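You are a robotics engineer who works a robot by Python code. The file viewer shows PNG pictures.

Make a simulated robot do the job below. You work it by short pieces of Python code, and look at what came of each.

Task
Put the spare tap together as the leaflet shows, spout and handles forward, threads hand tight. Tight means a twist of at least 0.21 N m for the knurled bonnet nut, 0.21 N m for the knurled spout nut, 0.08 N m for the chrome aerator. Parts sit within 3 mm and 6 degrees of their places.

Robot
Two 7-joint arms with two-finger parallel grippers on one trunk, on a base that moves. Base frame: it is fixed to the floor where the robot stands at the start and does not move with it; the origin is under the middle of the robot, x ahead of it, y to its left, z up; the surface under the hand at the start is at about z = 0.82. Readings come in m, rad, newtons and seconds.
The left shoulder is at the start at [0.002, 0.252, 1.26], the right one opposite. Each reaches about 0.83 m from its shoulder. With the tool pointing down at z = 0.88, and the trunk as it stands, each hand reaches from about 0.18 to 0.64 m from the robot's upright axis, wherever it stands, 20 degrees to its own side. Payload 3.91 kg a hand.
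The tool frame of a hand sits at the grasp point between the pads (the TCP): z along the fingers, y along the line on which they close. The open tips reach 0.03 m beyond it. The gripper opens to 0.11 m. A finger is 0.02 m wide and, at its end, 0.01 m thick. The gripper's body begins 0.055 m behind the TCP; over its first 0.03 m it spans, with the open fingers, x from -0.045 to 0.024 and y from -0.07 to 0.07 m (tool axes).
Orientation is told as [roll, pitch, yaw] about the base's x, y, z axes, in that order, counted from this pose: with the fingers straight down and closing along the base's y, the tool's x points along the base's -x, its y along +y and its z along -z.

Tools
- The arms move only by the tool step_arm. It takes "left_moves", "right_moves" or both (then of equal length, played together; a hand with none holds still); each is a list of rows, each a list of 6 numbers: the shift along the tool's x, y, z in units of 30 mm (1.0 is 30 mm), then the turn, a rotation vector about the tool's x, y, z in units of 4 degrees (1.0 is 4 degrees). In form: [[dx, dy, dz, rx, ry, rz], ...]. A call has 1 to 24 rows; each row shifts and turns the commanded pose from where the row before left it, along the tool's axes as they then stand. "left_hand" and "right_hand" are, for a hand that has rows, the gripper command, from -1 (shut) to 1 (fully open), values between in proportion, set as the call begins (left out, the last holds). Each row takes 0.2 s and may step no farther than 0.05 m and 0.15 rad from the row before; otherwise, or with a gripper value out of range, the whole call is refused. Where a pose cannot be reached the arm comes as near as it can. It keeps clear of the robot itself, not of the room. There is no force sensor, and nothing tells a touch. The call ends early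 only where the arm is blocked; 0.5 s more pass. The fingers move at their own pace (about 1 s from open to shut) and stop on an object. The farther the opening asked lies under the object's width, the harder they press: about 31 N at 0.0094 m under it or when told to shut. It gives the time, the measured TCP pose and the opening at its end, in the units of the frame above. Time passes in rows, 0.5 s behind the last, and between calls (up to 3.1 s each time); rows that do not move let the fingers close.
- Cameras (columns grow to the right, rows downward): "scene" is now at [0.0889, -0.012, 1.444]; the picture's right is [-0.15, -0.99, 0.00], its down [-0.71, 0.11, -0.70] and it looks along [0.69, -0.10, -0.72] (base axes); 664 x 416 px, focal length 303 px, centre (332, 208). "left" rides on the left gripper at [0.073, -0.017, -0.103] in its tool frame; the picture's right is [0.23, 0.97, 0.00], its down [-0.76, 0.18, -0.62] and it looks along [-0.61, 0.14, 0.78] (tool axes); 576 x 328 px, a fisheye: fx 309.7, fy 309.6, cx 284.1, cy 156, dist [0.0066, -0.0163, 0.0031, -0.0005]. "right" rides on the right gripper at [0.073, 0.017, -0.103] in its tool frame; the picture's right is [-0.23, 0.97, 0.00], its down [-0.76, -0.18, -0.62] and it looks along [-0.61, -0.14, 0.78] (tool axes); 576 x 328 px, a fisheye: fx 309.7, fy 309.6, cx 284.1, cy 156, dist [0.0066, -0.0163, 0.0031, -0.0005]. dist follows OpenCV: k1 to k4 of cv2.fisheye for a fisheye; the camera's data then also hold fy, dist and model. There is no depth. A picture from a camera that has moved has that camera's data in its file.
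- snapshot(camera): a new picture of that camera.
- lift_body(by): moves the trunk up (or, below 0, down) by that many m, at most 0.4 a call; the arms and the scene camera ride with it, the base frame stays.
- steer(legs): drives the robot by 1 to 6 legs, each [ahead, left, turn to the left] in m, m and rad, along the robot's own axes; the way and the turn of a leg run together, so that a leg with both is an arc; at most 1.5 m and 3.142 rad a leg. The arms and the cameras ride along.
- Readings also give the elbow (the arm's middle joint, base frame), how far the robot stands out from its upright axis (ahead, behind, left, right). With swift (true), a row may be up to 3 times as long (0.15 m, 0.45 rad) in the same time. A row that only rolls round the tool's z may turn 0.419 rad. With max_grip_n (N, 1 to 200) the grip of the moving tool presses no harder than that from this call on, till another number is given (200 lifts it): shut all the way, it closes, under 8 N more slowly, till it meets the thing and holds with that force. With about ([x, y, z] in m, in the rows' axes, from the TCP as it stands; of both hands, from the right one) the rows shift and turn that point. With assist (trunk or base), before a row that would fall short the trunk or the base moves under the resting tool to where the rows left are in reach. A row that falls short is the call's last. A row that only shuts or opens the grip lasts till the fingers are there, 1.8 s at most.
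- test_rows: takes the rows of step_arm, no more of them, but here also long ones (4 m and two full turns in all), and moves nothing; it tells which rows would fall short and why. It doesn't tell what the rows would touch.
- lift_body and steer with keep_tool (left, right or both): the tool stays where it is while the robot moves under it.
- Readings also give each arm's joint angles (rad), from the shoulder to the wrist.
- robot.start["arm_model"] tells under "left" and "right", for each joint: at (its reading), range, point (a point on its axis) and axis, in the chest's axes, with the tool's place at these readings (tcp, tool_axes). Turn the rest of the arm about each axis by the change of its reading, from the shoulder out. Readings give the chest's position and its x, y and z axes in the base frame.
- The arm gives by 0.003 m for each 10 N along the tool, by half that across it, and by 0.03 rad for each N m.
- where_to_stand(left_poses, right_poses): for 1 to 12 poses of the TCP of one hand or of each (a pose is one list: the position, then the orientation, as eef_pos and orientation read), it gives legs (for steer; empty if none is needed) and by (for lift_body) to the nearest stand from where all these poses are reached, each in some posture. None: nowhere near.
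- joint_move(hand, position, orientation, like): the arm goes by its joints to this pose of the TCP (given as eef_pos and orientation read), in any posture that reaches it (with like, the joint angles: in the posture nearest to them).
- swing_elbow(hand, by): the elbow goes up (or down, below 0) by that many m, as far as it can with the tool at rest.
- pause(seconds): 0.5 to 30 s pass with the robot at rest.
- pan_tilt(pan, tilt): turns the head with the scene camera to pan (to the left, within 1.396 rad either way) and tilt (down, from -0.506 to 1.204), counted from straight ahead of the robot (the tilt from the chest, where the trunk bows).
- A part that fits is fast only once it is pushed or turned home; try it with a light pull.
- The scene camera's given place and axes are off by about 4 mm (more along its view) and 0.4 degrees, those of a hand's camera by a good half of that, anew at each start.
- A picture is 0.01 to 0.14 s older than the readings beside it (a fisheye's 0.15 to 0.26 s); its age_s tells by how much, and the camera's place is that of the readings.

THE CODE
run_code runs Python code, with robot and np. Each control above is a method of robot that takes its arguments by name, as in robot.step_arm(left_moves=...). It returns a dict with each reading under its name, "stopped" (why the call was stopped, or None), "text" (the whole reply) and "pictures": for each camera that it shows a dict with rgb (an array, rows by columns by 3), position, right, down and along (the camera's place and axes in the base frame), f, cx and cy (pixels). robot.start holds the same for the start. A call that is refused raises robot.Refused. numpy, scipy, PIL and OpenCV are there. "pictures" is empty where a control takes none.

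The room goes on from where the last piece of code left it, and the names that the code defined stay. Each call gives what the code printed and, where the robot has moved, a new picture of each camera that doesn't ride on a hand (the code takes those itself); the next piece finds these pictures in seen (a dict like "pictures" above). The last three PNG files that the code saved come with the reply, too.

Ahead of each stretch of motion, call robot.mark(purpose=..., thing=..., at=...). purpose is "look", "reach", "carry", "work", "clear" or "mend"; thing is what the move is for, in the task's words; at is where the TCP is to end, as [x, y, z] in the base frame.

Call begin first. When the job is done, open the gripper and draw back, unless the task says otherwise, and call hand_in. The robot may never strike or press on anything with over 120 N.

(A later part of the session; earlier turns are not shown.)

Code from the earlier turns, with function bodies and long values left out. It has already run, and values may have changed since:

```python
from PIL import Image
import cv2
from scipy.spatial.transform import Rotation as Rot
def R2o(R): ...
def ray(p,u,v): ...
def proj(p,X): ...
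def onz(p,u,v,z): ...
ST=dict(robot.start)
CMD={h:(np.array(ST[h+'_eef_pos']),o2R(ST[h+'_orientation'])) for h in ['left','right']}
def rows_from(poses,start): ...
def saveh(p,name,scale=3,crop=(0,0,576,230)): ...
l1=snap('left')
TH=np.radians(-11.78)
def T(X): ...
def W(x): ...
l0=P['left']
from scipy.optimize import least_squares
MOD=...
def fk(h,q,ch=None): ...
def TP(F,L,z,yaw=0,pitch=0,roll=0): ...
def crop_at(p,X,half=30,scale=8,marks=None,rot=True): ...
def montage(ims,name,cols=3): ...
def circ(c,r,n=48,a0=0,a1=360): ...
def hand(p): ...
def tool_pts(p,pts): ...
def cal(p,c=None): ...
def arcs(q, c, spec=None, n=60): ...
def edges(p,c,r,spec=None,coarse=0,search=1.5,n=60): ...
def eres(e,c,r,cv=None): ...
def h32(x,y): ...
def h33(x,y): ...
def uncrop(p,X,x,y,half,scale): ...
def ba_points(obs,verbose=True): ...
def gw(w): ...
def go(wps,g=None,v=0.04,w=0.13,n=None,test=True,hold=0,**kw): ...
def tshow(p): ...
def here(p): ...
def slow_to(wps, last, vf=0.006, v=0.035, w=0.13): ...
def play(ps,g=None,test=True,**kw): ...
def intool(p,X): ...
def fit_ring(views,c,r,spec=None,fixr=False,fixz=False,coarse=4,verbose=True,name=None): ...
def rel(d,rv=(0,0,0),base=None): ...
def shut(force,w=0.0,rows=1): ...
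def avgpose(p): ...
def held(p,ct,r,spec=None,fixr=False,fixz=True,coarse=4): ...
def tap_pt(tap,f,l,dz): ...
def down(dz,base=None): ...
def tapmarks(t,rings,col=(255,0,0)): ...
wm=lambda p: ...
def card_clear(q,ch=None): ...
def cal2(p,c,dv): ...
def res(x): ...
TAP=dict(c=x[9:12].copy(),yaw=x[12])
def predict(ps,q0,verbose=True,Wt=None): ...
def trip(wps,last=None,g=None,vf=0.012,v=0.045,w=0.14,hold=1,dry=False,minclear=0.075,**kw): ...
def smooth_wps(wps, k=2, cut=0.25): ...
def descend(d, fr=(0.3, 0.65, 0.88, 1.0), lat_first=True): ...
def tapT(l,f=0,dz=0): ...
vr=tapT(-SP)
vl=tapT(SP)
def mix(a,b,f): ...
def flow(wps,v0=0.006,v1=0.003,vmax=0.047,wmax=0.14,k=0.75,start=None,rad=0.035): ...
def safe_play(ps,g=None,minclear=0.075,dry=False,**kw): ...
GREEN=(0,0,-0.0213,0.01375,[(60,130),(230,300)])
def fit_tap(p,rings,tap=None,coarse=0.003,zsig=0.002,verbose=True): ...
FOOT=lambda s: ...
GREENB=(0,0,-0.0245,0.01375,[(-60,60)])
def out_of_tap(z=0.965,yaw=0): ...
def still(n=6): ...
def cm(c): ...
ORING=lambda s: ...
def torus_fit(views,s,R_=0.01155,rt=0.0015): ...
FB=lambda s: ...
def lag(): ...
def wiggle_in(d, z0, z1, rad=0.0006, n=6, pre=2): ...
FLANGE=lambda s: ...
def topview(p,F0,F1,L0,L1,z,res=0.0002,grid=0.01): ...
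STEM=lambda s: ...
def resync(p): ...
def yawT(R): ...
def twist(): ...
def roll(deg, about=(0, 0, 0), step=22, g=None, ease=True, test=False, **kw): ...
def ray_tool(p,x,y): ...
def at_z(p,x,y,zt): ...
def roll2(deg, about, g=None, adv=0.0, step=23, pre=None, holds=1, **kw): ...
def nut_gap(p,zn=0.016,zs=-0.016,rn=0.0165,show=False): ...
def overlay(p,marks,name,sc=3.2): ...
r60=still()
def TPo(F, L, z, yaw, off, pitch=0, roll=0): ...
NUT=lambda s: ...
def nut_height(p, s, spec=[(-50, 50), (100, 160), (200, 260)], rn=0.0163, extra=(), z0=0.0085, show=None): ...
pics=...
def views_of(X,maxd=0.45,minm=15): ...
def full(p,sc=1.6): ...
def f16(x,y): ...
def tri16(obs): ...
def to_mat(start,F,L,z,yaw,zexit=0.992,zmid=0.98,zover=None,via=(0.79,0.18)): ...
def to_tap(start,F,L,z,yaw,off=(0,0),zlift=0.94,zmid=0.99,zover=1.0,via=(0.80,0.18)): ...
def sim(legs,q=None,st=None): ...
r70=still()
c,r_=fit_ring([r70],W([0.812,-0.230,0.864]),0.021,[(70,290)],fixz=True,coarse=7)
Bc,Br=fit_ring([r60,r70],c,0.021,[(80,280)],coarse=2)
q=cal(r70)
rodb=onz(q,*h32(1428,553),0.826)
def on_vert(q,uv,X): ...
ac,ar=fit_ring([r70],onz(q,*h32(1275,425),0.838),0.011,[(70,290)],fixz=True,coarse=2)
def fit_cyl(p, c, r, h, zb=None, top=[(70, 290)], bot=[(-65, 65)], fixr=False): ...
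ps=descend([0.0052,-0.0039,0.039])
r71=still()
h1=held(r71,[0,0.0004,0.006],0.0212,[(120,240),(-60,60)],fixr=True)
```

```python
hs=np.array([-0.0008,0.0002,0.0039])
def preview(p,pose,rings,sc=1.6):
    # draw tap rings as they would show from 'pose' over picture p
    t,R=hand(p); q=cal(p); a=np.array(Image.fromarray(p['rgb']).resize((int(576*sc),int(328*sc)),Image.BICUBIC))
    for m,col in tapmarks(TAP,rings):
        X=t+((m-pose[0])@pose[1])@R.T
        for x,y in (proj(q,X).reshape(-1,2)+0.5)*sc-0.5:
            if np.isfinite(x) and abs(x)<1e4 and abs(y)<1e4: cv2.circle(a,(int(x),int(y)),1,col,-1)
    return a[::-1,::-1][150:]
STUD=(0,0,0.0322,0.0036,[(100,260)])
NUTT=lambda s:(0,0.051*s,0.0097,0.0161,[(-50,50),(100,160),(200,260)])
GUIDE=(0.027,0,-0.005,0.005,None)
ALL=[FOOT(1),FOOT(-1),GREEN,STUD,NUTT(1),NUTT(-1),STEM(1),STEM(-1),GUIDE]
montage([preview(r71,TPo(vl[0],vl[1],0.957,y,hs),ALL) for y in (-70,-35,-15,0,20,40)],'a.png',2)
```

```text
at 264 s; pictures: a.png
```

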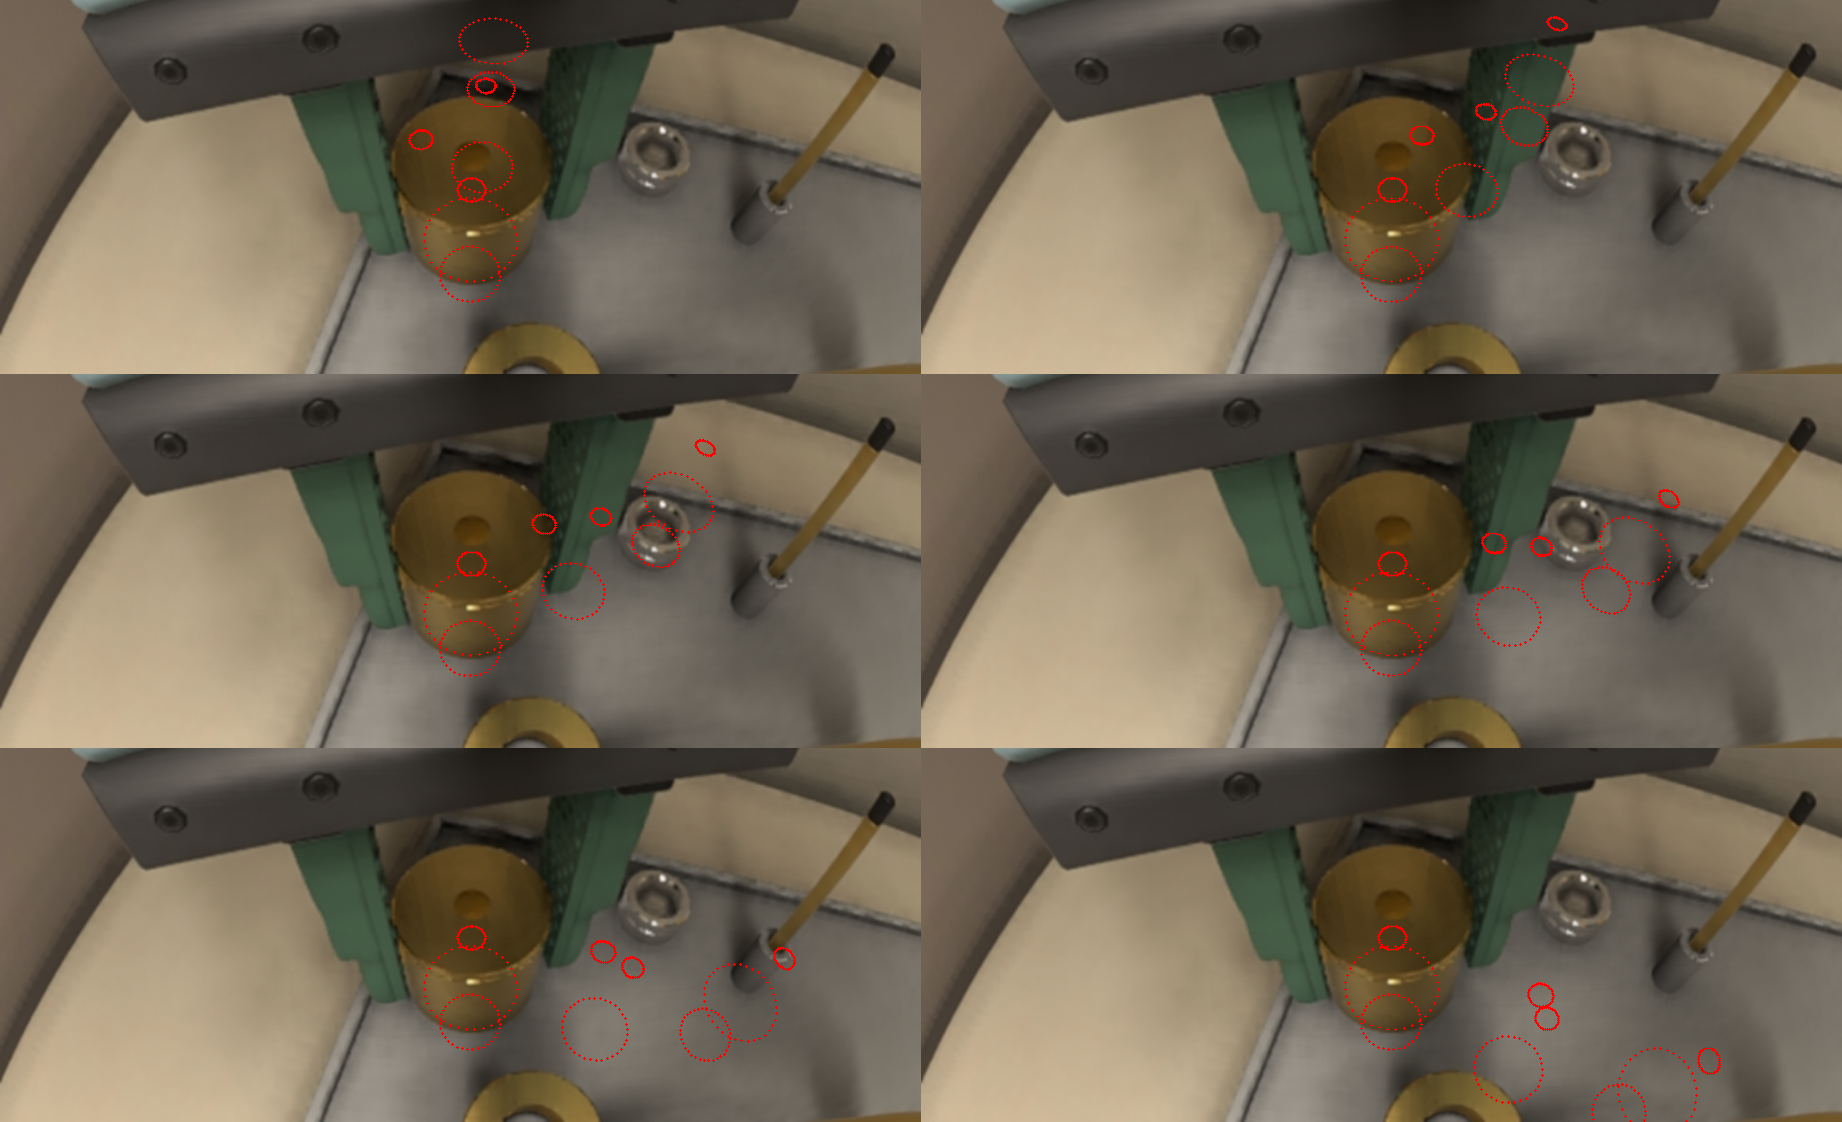

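```python
ps=to_tap(CMD['right'],vl[0],vl[1],0.957,30,hs,zlift=0.965,zmid=0.999,zover=1.008); ps+=[ps[-1]]
print(np.array([np.r_[T(p[0]),yawT(p[1])] for p in ps]).round(3))
safe_play(ps,dry=True); print(robot.test_rows(right_moves=rows_from(ps[:24],CMD['right']))['text'])
```

```text
[[  0.806  -0.227   0.876 -60.686]
 [  0.806  -0.227   0.892 -59.927]
 [  0.806  -0.223   0.928 -57.767]
 [  0.806  -0.193   0.96  -53.384]
 [  0.805  -0.148   0.97  -48.586]
 [  0.804  -0.103   0.975 -43.917]
 [  0.804  -0.057   0.979 -39.298]
 [  0.803  -0.011   0.983 -34.679]
 [  0.802   0.035   0.987 -30.06 ]
 [  0.801   0.081   0.991 -25.415]
 [  0.801   0.127   0.994 -20.583]
 [  0.801   0.173   0.998 -15.124]
 [  0.803   0.219   1.     -8.197]
 [  0.805   0.265   1.002  -0.458]
 [  0.808   0.31    1.004   7.412]
 [  0.811   0.355   1.004  15.282]
 [  0.814   0.4     1.004  23.152]
 [  0.816   0.435   0.987  29.365]
 [  0.816   0.439   0.968  30.   ]
 [  0.816   0.439   0.96   30.   ]
 [  0.816   0.439   0.957  30.   ]
 [  0.816   0.439   0.957  30.   ]]
end q [ 1.56  0.89 -1.75  1.1   1.63 -1.29  0.65] elb [0.674 0.178 1.229] min clear 0.138 at row 20 max j2 2.1 min margin [0.88 0.47 0.15 0.76 1.08 0.63 1.72] err 0.0
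rows 22
every row is in reach
at 264 s; pictures: scene
```

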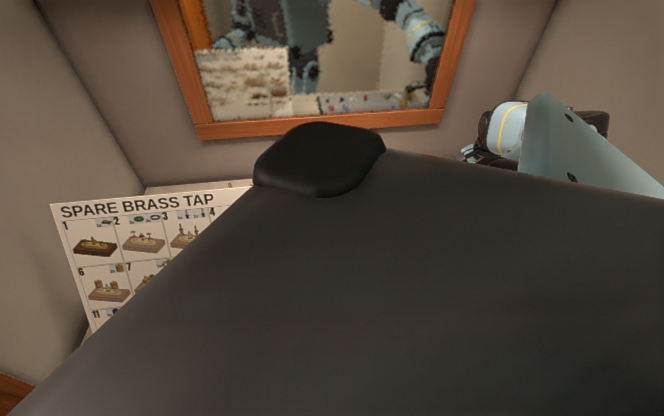

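```python
ps=to_tap(CMD['right'],vl[0],vl[1],0.957,30,hs,zlift=0.965,zmid=1.0,zover=1.016); ps+=[ps[-1]]
robot.mark(purpose='carry',thing='first brass sleeve',at=[float(x) for x in W([vl[0],vl[1],0.913])])
safe_play(ps)
r72=still()
RG=[(0,0.051,-0.0245,0.0122,[(-40,40)]),FOOT(-1),GREEN,GREENB,STUD,NUTT(-1),(0,-0.051,0.0432,0.004,[(80,280)])]
t1=fit_tap(r72,RG,dict(c=TAP['c']+[0,0,0.0005],yaw=TAP['yaw']),zsig=0.001)
print('stem top in tool',intool(r72,tap_pt(t1,0,0.051,0.0435)),'foot',intool(r72,tap_pt(t1,0,0.051,-0.0245)))
h1=held(r72,hs,0.0212,[(120,240),(-60,60)],fixr=True,coarse=2); h2=held(r72,hs,0.0046,coarse=2); h3=held(r72,hs+[0,0,0.039],0.0212,[(-50,50)],fixr=True,coarse=2)
overlay(r72,tapmarks(t1,RG),'a.png')
```

```text
end q [ 1.56  0.89 -1.75  1.1   1.63 -1.3   0.65] elb [0.674 0.177 1.229] min clear 0.137 at row 20 max j2 2.1 min margin [0.88 0.47 0.16 0.76 1.08 0.62 1.72] err 0.0
rows 22
t 268.1 T [0.818  0.4386 0.9576] w 0.0401 q [ 1.56  0.89 -1.71  1.1   1.61 -1.31  0.65] elbT [0.672 0.176 1.226]
tap T [0.8168 0.3864 0.8943] yaw 0.28 rms [(0.25, 11), (0.38, 9), (0.72, 22), (0.29, 21), (0.55, 22), (0.48, 37), (0.25, 23)]
stem top in tool [0.0011 0.     0.0186] foot [ 0.0012 -0.0001  0.0866]
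held [-0.0012  0.0001  0.0039] r 0.0212
held [-0.0016  0.0001  0.0039] r 0.00467
held [-0.0016  0.0002  0.0429] r 0.0212
at 269 s; pictures: scene, a.png
```

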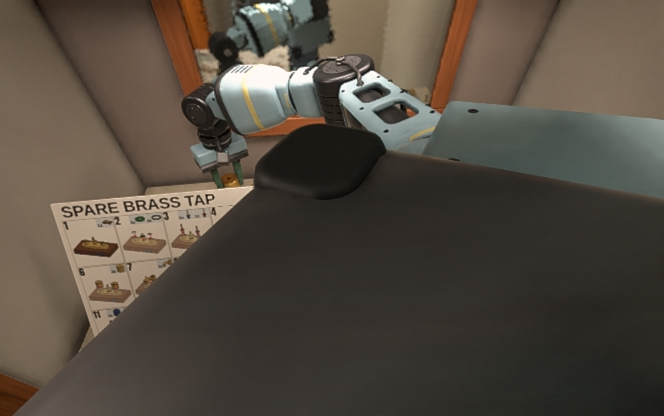

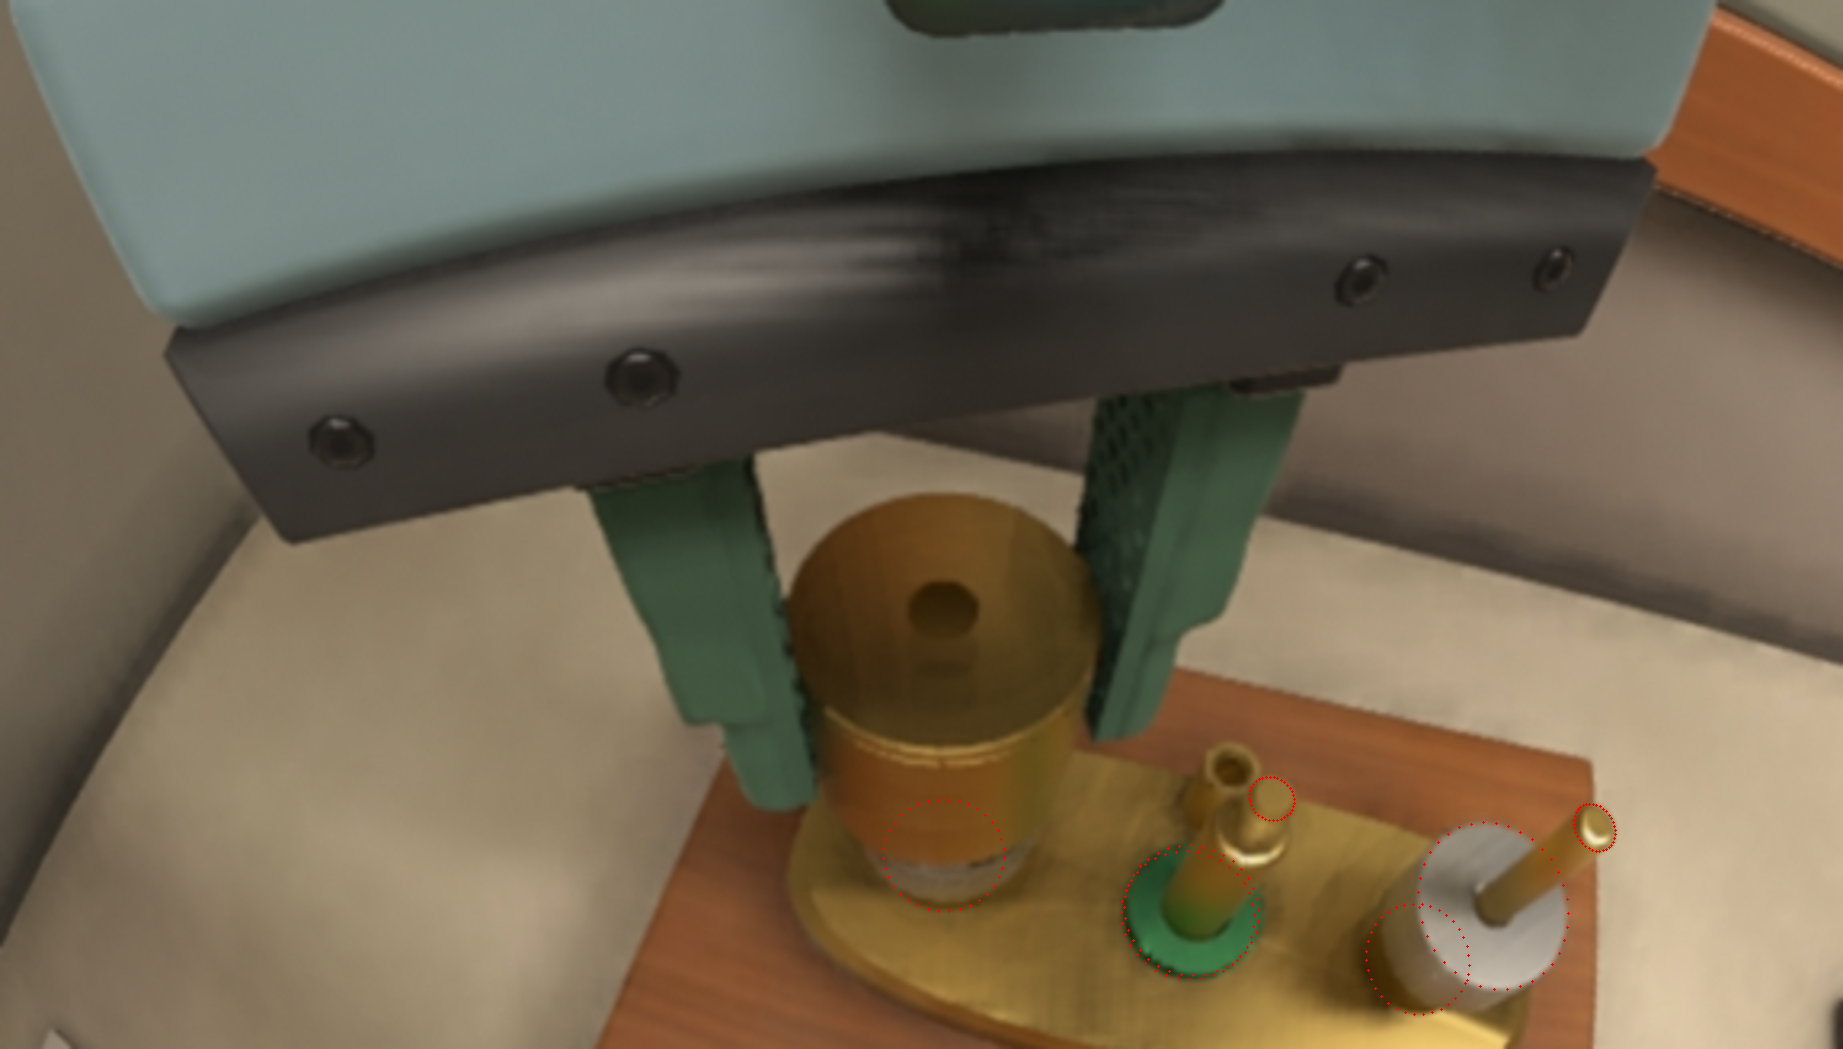

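```python
ps=wiggle_in([0.0025,-0.0001],0.009,0.016,rad=0.0007,n=6,pre=3); play(ps)
print(lag()); r73=still(); saveh(r73,'a.png',3.2); print(lag())
```

```text
t 270.9 T [0.8172 0.4362 0.9425] w 0.0401 q [ 1.52  0.89 -1.71  1.09  1.6  -1.28  0.65] elbT [0.675 0.177 1.215]
0.0005445526187181082
0.00109492687126711
at 271 s; pictures: scene, a.png
```

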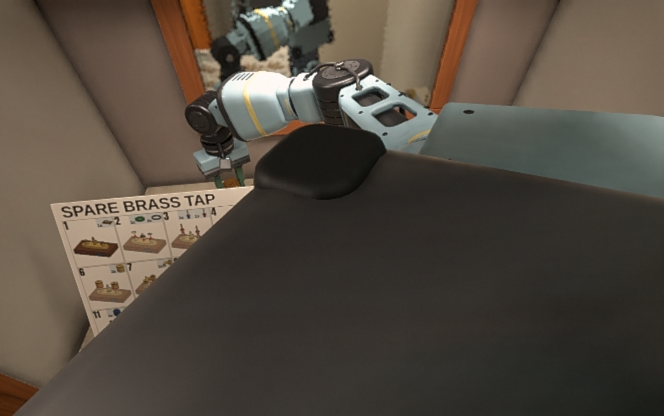

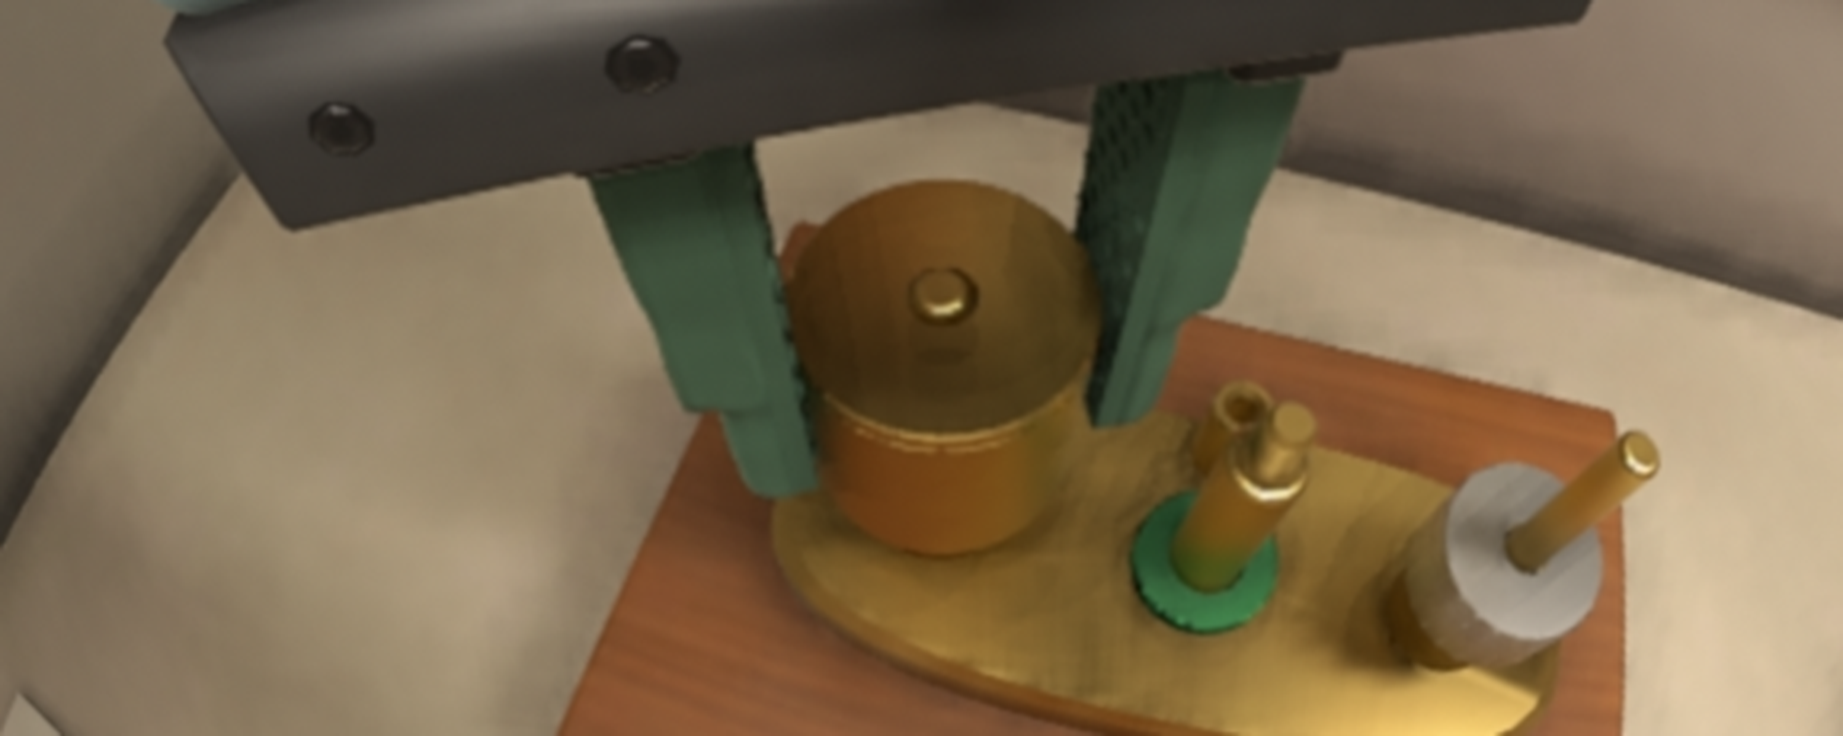

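```python
ps=descend([0,0,0.0277+0.0025],fr=(0.2,0.5,0.75,0.9,1.0)); play(ps+[ps[-1]])
print(lag()); r74=still(); print(lag())
RG=[FOOT(-1),GREEN,GREENB,STUD,NUTT(-1),(0,0.051,0.0432,0.004,[(80,280)])]
t1=fit_tap(r74,RG,dict(c=TAP['c']+[0,0,0.0005],yaw=TAP['yaw']),zsig=0.001)
h1=held(r74,hs,0.0212,[(120,240),(-60,60)],fixr=True,coarse=2); print('sleeve top dz',tool_pts(r74,h1[0])[2]-t1['c'][2], intool(r74,tap_pt(t1,0,0.051,0.0145)))
overlay(r74,tapmarks(t1,RG+[(0,0.051,-0.0245,0.0212)]),'a.png')
```

```text
t 273.5 T [0.8155 0.4381 0.9129] w 0.0401 q [ 1.47  0.85 -1.7   1.03  1.6  -1.24  0.62] elbT [0.669 0.187 1.202]
0.0019367334498094912
0.0019596515646694845
tap T [0.8177 0.3877 0.8942] yaw -0.05 rms [(0.62, 9), (0.49, 14), (0.51, 21), (0.47, 24), (0.5, 32), (0.33, 33)]
held [-0.0012  0.0001  0.0039] r 0.0212
sleeve top dz 0.01407427529667915 [-0.0008 -0.0006  0.0035]
at 274 s; pictures: scene, a.png
```

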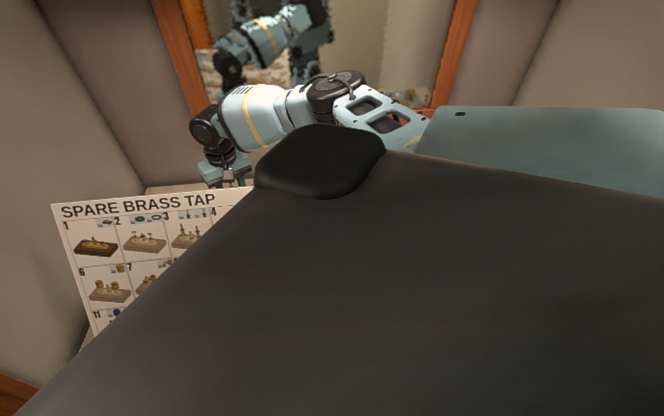

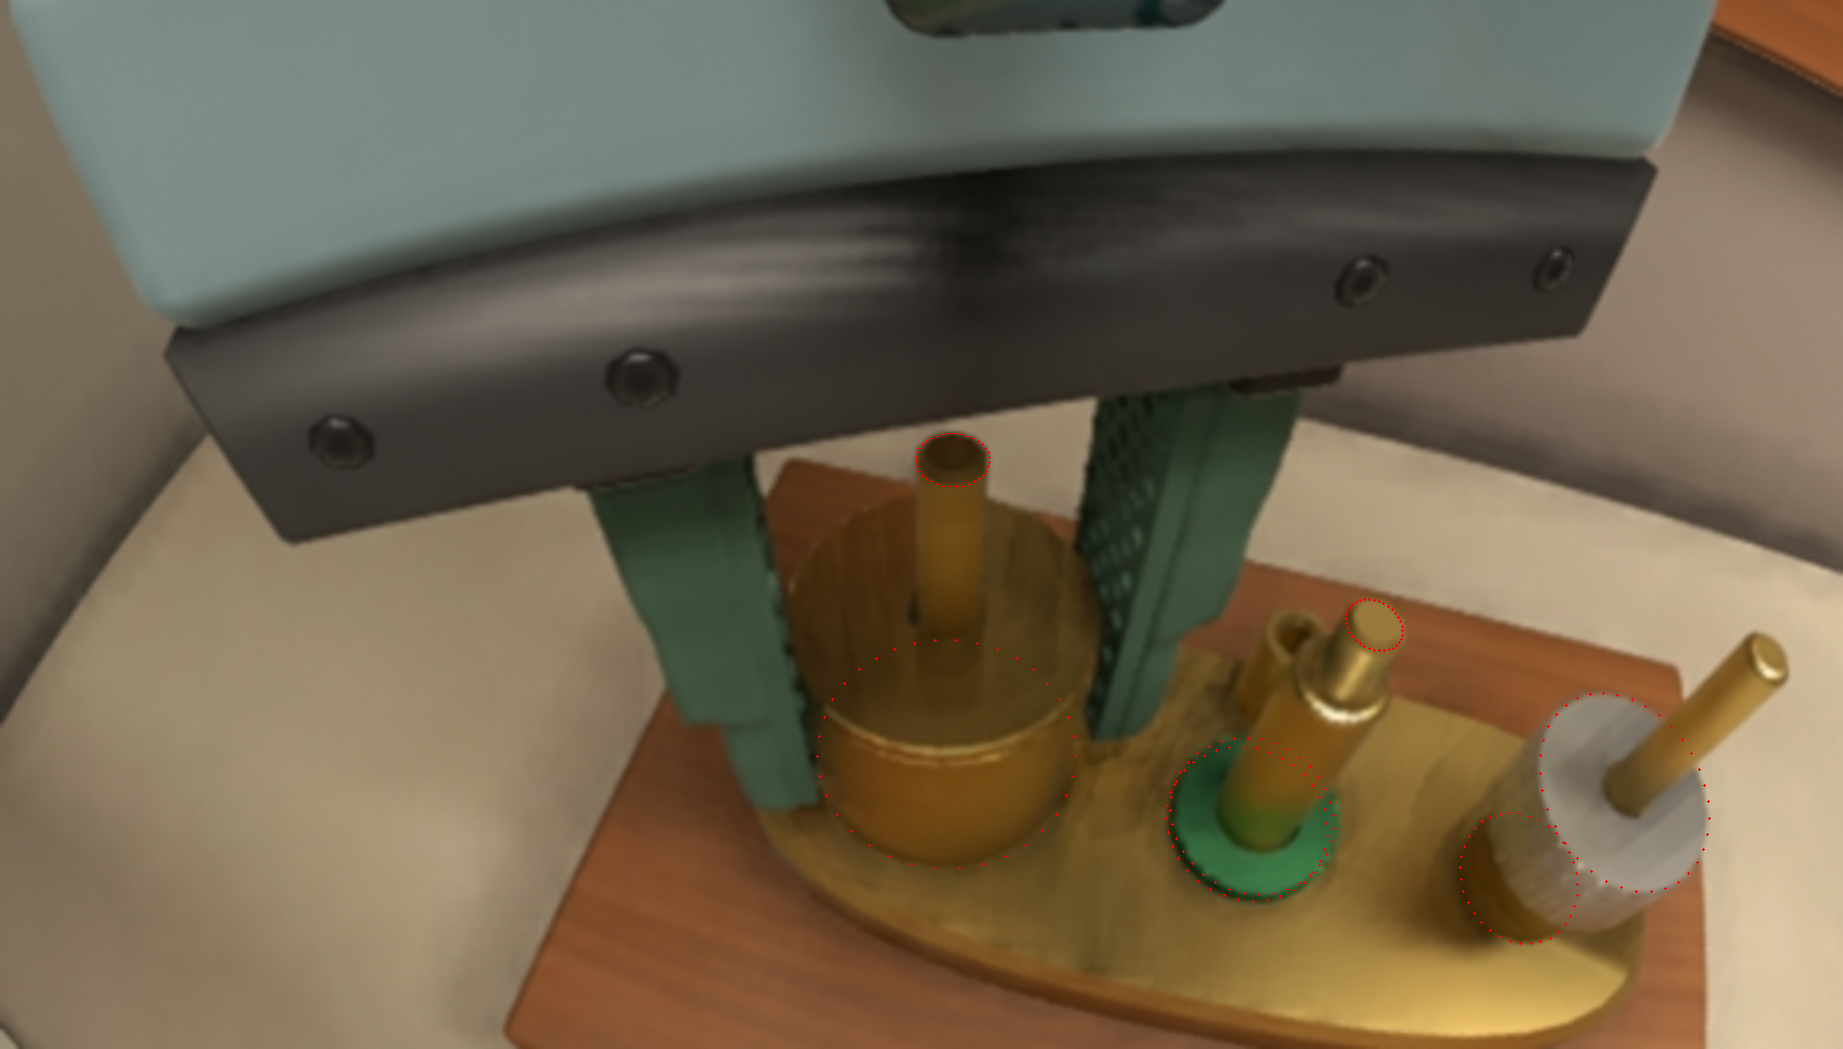

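```python
import glob
allp={k:v for k,v in globals().items() if isinstance(v,dict) and 'rgb' in v}
print([k for k in allp if k not in pics]); print(sorted(glob.glob('*.png')))
for k in ('s2','s3','s4','l0','l1','r0','r3','r4'):
    if k in allp: print(k,np.round(T(np.array(allp[k]['position'])),3),allp[k]['rgb'].shape)
```

```text
['l', 'l1', 's1', 'b', 's0', 'l0', 'r0', 'q', 's2', 's3', 'r3', 'r4', 's4', 's5', 's14', 'q17', 'r70', 'r71', 'r72', 'r73', 'r74']
['a.png', 'b.png', 'l1.png', 'left.png', 'r1.png', 'right.png', 's.png', 's1.png', 'scene.png']
s2 [0.09  0.006 1.444] (416, 664, 3)
s3 [0.108 0.268 1.444] (416, 664, 3)
s4 [0.107 0.269 1.445] (416, 664, 3)
l0 [0.325 0.15  1.184] (328, 576, 3)
l1 [0.258 0.43  1.14 ] (328, 576, 3)
r0 [ 0.467 -0.255  1.102] (328, 576, 3)
r3 [0.515 0.06  1.101] (328, 576, 3)
r4 [ 0.538 -0.093  1.102] (328, 576, 3)
at 274 s; pictures: none, as the robot has not moved
```

```python
pl=robot.snapshot(camera='left')['pictures']['left']
montage([full(l1),full(pl),full(l0)],'a.png',2)
def card_view(p,sc=3600,L0=0.70,L1=0.26):
    A=np.array([0.652,L0,1.083]); Wd=np.array([0,L1-L0,0]); Hd=np.array([0.5-0.652,0,0.82-1.083])
    w=int(abs(L1-L0)*sc); h=int(np.linalg.norm(Hd)*sc)
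    U,V=np.meshgrid(np.linspace(-0.02,1.02,w),np.linspace(-0.02,1.02,h))
    X=A+U[...,None]*Wd+V[...,None]*Hd
    Xb=np.stack([X[...,0]*np.cos(TH)-X[...,1]*np.sin(TH),X[...,0]*np.sin(TH)+X[...,1]*np.cos(TH),X[...,2]],-1)
    uv=proj(p,Xb).astype(np.float32); src=p.get('rgbf',p['rgb']).astype(np.float32)
    return np.clip(cv2.remap(src,uv[...,0],uv[...,1],cv2.INTER_CUBIC),0,255).astype(np.uint8)
Image.fromarray(card_view(l1)).save('b.png')
```

```text
at 274 s; pictures: a.png, b.png
```

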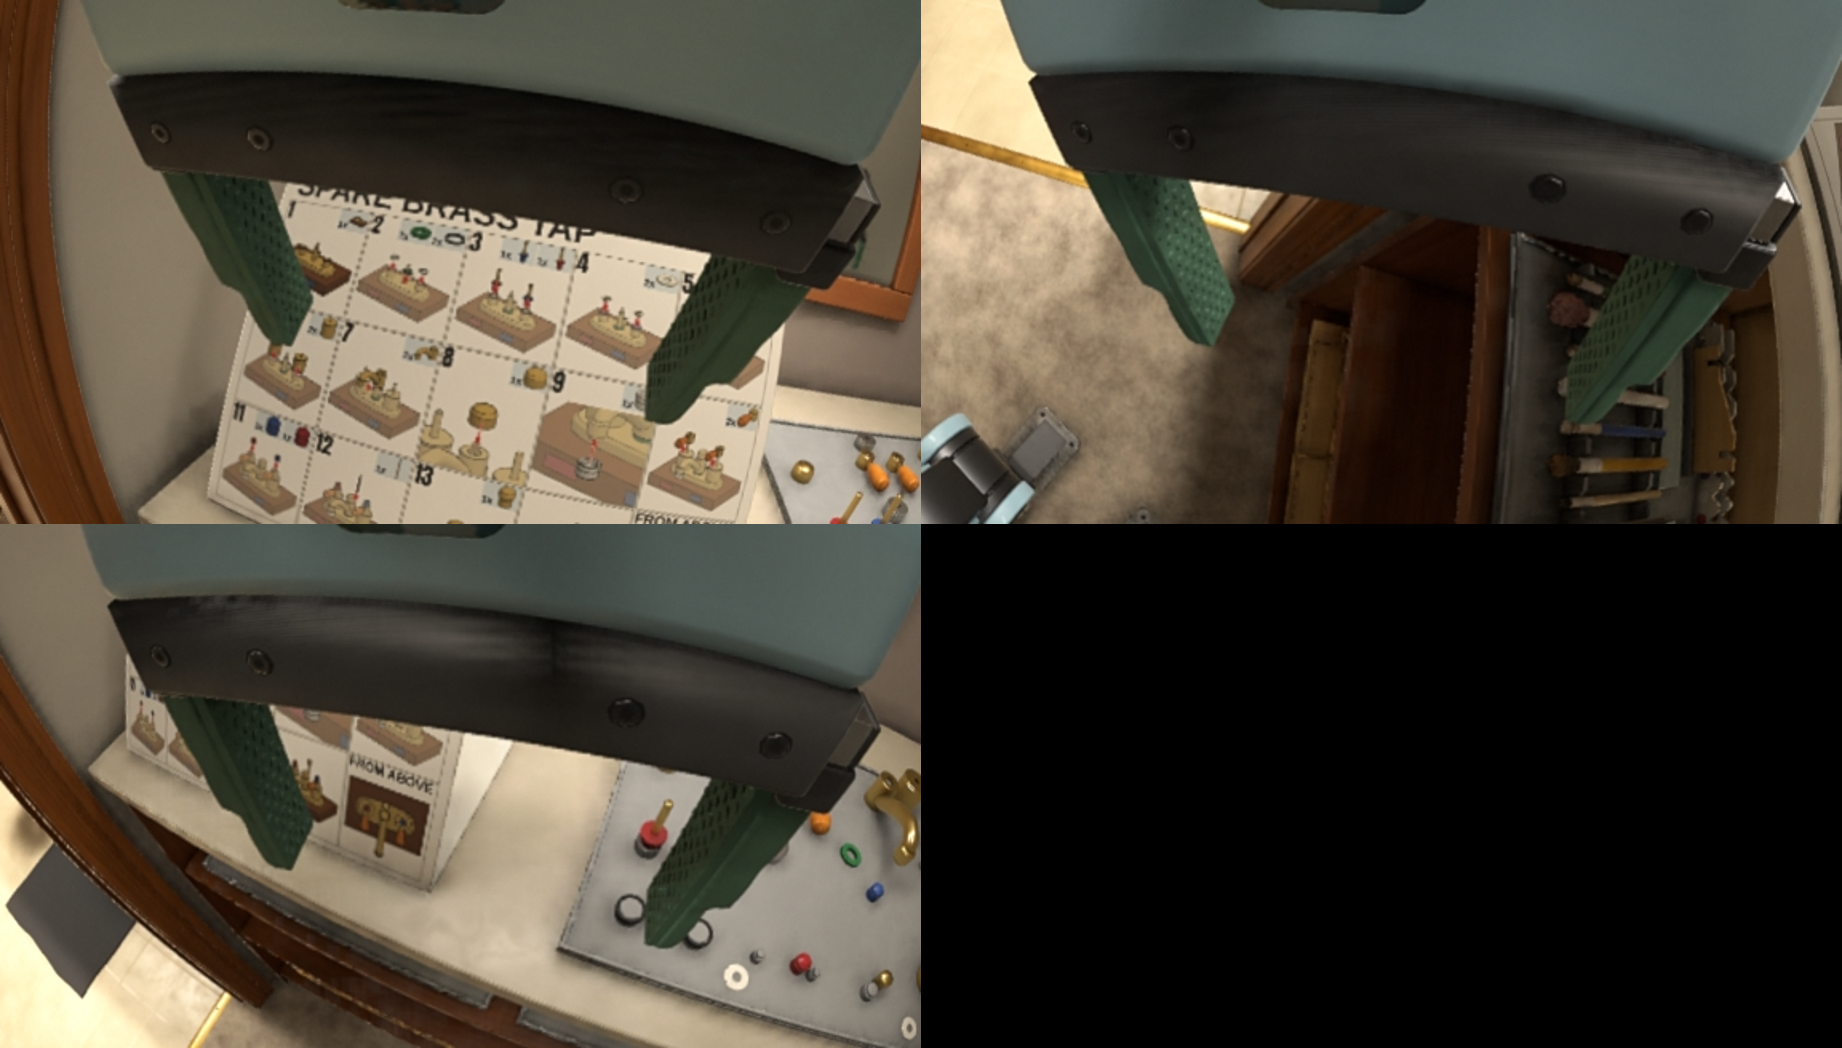

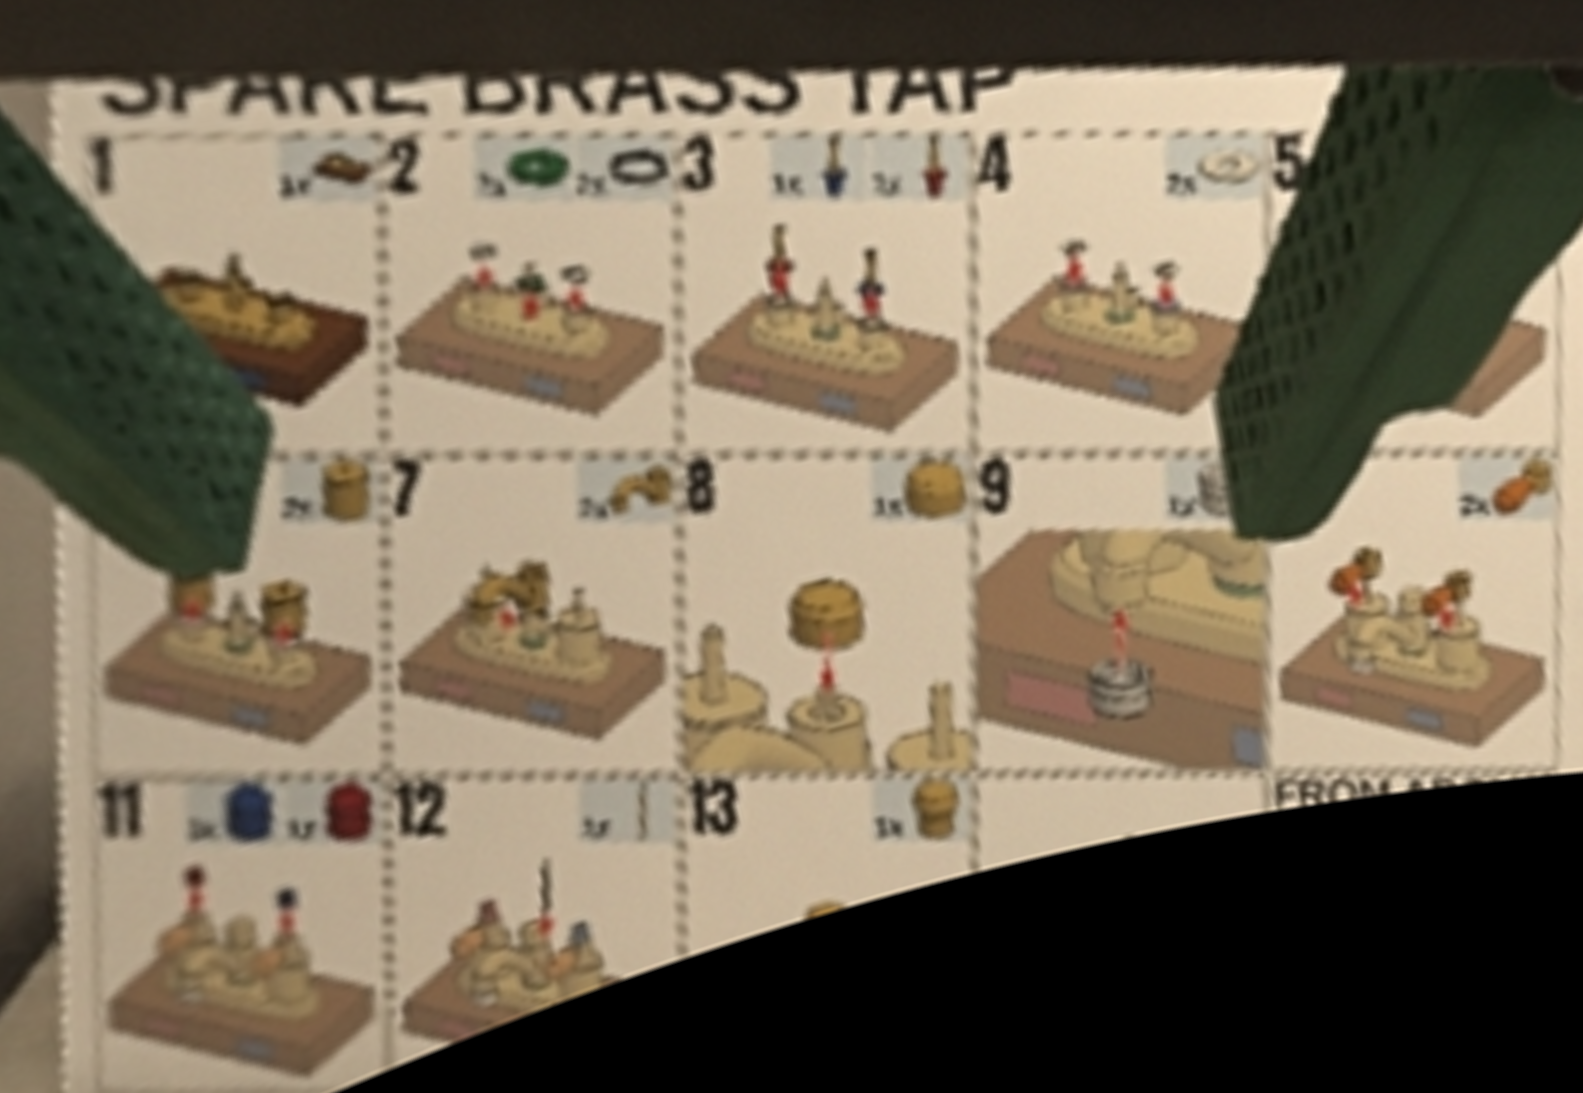

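```python
z0=ST['right_eef_pos'][2]
play([rel([0,0,0.002])],test=False); print('lag',lag(),'moved',z0-ST['right_eef_pos'][2])
st=rel([0,0,-0.003])
for yw in (0,-30):
    ps=to_mat(st,0.566,-0.247,0.908,yw,via=(0.76,0.15),zexit=0.995,zover=0.95); ps+=[ps[-1]]
    safe_play(ps,dry=True); print(robot.test_rows(right_moves=rows_from(([st]+ps)[:24],CMD['right']))['text'])
    print(robot.test_rows(right_moves=rows_from(([st]+ps[:-2]+[TP(0.566,-0.247,0.89,yw),TP(0.566,-0.247,0.87,yw)])[:24],CMD['right']))['text'])
print(np.array([np.r_[T(p[0]),yawT(p[1])] for p in ps]).round(3))
```

```text
t 274.4 T [0.8155 0.4381 0.9129] w 0.0401 q [ 1.46  0.85 -1.7   1.03  1.6  -1.24  0.62] elbT [0.669 0.187 1.202]
lag 0.004074280455633628 moved 0.0
end q [ 1.35  2.54 -2.25  1.72  1.83 -0.69 -0.1 ] elb [ 0.368 -0.199  1.33 ] min clear 0.112 at row 0 max j2 2.57 min margin [1.36 0.   0.31 0.44 1.02 0.64 2.13] err 0.019
rows 23
every row is in reach
every row is in reach
end q [ 1.35  2.54 -2.25  1.72  1.83 -0.69  0.43] elb [ 0.369 -0.199  1.33 ] min clear 0.112 at row 0 max j2 2.57 min margin [1.36 0.   0.31 0.44 1.02 0.64 1.91] err 0.019
rows 23
every row is in reach
every row is in reach
[[  0.814   0.438   0.918  29.62 ]
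 [  0.814   0.438   0.934  28.702]
 [  0.812   0.43    0.97   25.964]
 [  0.805   0.391   0.989  21.376]
 [  0.797   0.346   0.99   17.233]
 [  0.788   0.301   0.988  13.243]
 [  0.78    0.256   0.986   9.287]
 [  0.771   0.211   0.983   5.371]
 [  0.76    0.166   0.981   1.56 ]
 [  0.745   0.123   0.978  -1.946]
 [  0.726   0.081   0.975  -5.177]
 [  0.706   0.04    0.972  -8.327]
 [  0.686  -0.001   0.969 -11.442]
 [  0.666  -0.043   0.965 -14.558]
 [  0.646  -0.084   0.962 -17.673]
 [  0.626  -0.125   0.959 -20.788]
 [  0.605  -0.166   0.956 -23.901]
 [  0.585  -0.207   0.951 -27.005]
 [  0.569  -0.241   0.937 -29.559]
 [  0.566  -0.247   0.919 -30.   ]
 [  0.566  -0.247   0.911 -30.   ]
 [  0.566  -0.247   0.908 -30.   ]
 [  0.566  -0.247   0.908 -30.   ]]
at 274 s; pictures: scene
```

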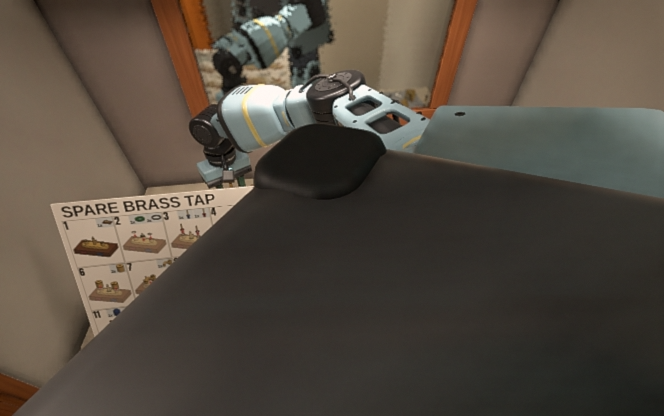

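```python
def ik(h,pose,q0,ch=None,elbz=None,it=60):
    m=MOD[h]; q=np.array(q0,float)
    for _ in range(it):
        p,R,pts,axs=fk(h,q,ch)
        e=np.r_[pose[0]-p,0.2*Rot.from_matrix(pose[1]@R.T).as_rotvec()]
        J=np.r_[np.cross(axs,p-pts).T,0.2*axs.T]
        if elbz is not None:
            Je=np.cross(axs,pts[3]-pts)[:,2]; Je[3:]=0
            J=np.r_[J,0.3*Je[None]]; e=np.r_[e,0.3*(elbz-pts[3][2])]
        if np.linalg.norm(e)<1e-5: break
        for _k in range(3):
            dq=J.T@np.linalg.solve(J@J.T+1e-4*np.eye(len(e)),e)
            bad=((q>=m['rng'][:,1]-1e-6)&(dq>0))|((q<=m['rng'][:,0]+1e-6)&(dq<0))
            if not bad.any(): break
            J[:,bad]=0
        dq*=min(1,0.4/max(np.abs(dq).max(),1e-9)); q=np.clip(q+dq,m['rng'][:,0],m['rng'][:,1])
    return q,np.linalg.norm(e[:6])
robot.mark(purpose='clear',thing='first brass sleeve',at=[float(x) for x in W([vl[0],vl[1],0.99])])
play([rel([0,0,-0.003])],g=0.051,test=False)
ps=to_mat(CMD['right'],0.566,-0.247,0.908,-30,via=(0.78,0.14),zexit=0.995,zover=0.95); ps+=[ps[-1]]
robot.mark(purpose='reach',thing='second brass sleeve',at=[float(x) for x in W([0.566,-0.247,0.87])])
out=predict(ps,ST['right_joint angles']); assert min(card_clear(q)[0] for q,e in out)>0.075
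play(ps[:5]+ps[5:],g=0.054)
r75=still(); saveh(r75,'a.png',3.2)
c,r_=fit_ring([r75],W([0.566,-0.247,0.8645]),0.0212,[(70,290)],fixz=True,coarse=7); xA=fit_cyl(r75,c,0.0212,0.039,zb=0.826)
```

```text
t 275.2 T [0.815  0.4382 0.913 ] w 0.0514 q [ 1.46  0.86 -1.7   1.04  1.6  -1.24  0.63] elbT [0.669 0.187 1.202]
end q [ 1.33  2.53 -2.26  1.72  1.85 -0.67  0.42] elb [ 0.372 -0.199  1.334] min clear 0.111 at row 0 max j2 2.57 min margin [1.36 0.   0.31 0.49 0.99 0.64 1.98] err 0.0
t 280.1 T [ 0.5669 -0.247   0.9094] w 0.0541 q [ 1.23  2.46 -2.29  1.72  2.01 -0.56  0.34] elbT [ 0.401 -0.189  1.354]
ring T [ 0.5648 -0.245   0.8645] r 0.02109 rms [(0.26, 37)]
cyl top [ 0.5646 -0.2449  0.8649] r 0.02105 h 0.0389 rms 0.22 tool [ 0.0034 -0.0002  0.0439]
at 281 s; pictures: scene, a.png
```

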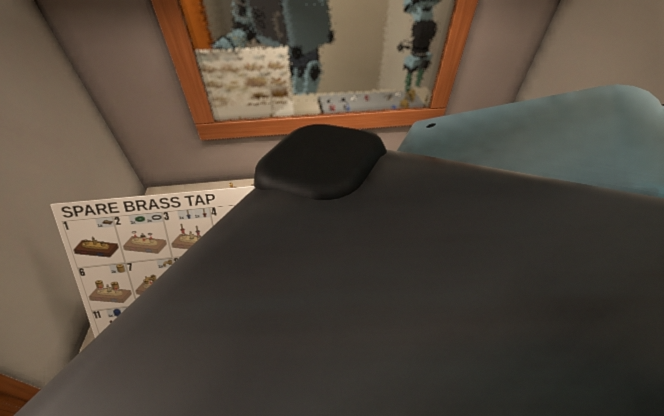

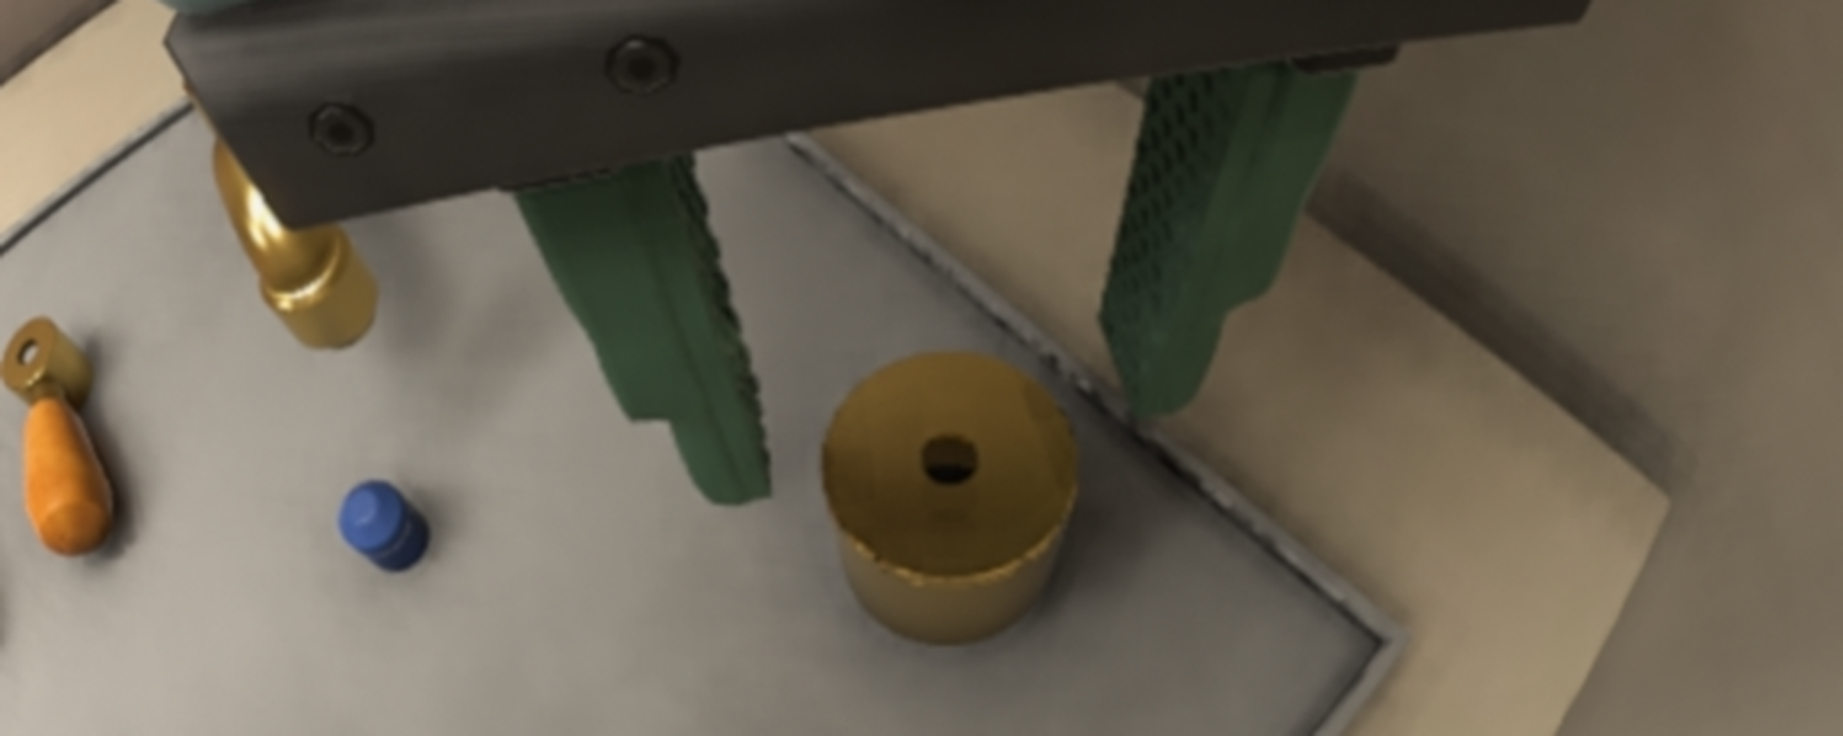

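```python
ps=descend([0.0036,-0.0005,0.039]); play(ps+[ps[-1]]); shut(15)
r76=still(); print(lag())
h1=held(r76,[0,0.0004,0.005],0.0212,[(120,240),(-60,60)],fixr=True)
x=fit_cyl(r76,tool_pts(r76,h1[0]),0.0212,0.039,zb=0.826,top=[(120,240),(-60,60)],bot=[(-45,45)],fixr=True); hs=intool(r76,x[:3])
SLV=lambda s:(0,0.051*s,0.0145,0.0212,[(70,290)])
ALL=[FOOT(-1),GREEN,STUD,SLV(1),NUTT(-1),STEM(1),STEM(-1),GUIDE]
montage([preview(r76,TPo(vr[0],vr[1],0.957,y,hs),ALL) for y in (-45,-30,-15,0)],'a.png',2)
ps=to_tap(CMD['right'],vr[0],vr[1],0.957,-25,hs,zlift=0.955,zmid=0.995,zover=1.014,via=(0.78,0.14)); ps+=[ps[-1]]
print(np.array([np.r_[T(p[0]),yawT(p[1])] for p in ps]).round(3))
safe_play(ps,dry=True); print(robot.test_rows(right_moves=rows_from(ps[:24],CMD['right']))['text'])
```

```text
t 281.8 T [ 0.5638 -0.2457  0.8729] w 0.0541 q [ 1.32  2.41 -2.4   1.66  1.98 -0.51  0.36] elbT [ 0.41  -0.194  1.325]
t 283.0 T [ 0.5637 -0.2456  0.8729] w 0.0407 q [ 1.31  2.4  -2.4   1.66  1.98 -0.51  0.36] elbT [ 0.41  -0.194  1.325]
0.0036837977706229985
held [0.0014 0.0004 0.005 ] r 0.0212
cyl top [ 0.5657 -0.2468  0.8644] r 0.0212 h 0.0384 rms 0.47 tool [-0.0003  0.      0.0069]
[[  0.563  -0.246   0.876 -29.98 ]
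 [  0.563  -0.246   0.892 -29.932]
 [  0.566  -0.239   0.93  -29.787]
 [  0.585  -0.207   0.955 -29.535]
 [  0.607  -0.167   0.963 -29.29 ]
 [  0.63   -0.126   0.967 -29.052]
 [  0.653  -0.085   0.972 -28.815]
 [  0.676  -0.045   0.976 -28.578]
 [  0.699  -0.004   0.98  -28.341]
 [  0.722   0.037   0.984 -28.104]
 [  0.744   0.078   0.989 -27.851]
 [  0.765   0.119   0.993 -27.562]
 [  0.781   0.163   0.997 -27.153]
 [  0.792   0.208   1.002 -26.629]
 [  0.802   0.254   1.006 -26.06 ]
 [  0.81    0.3     1.007 -25.478]
 [  0.817   0.335   0.989 -25.036]
 [  0.817   0.338   0.969 -25.   ]
 [  0.817   0.338   0.96  -25.   ]
 [  0.817   0.338   0.957 -25.   ]
 [  0.817   0.338   0.957 -25.   ]]
end q [ 0.85  1.06 -0.68  1.39  1.19 -1.62  1.53] elb [0.653 0.076 1.144] min clear 0.119 at row 19 max j2 2.49 min margin [1.67 0.07 0.17 0.47 0.85 0.33 1.42] err 0.0
rows 21
every row is in reach
at 284 s; pictures: scene, a.png
```

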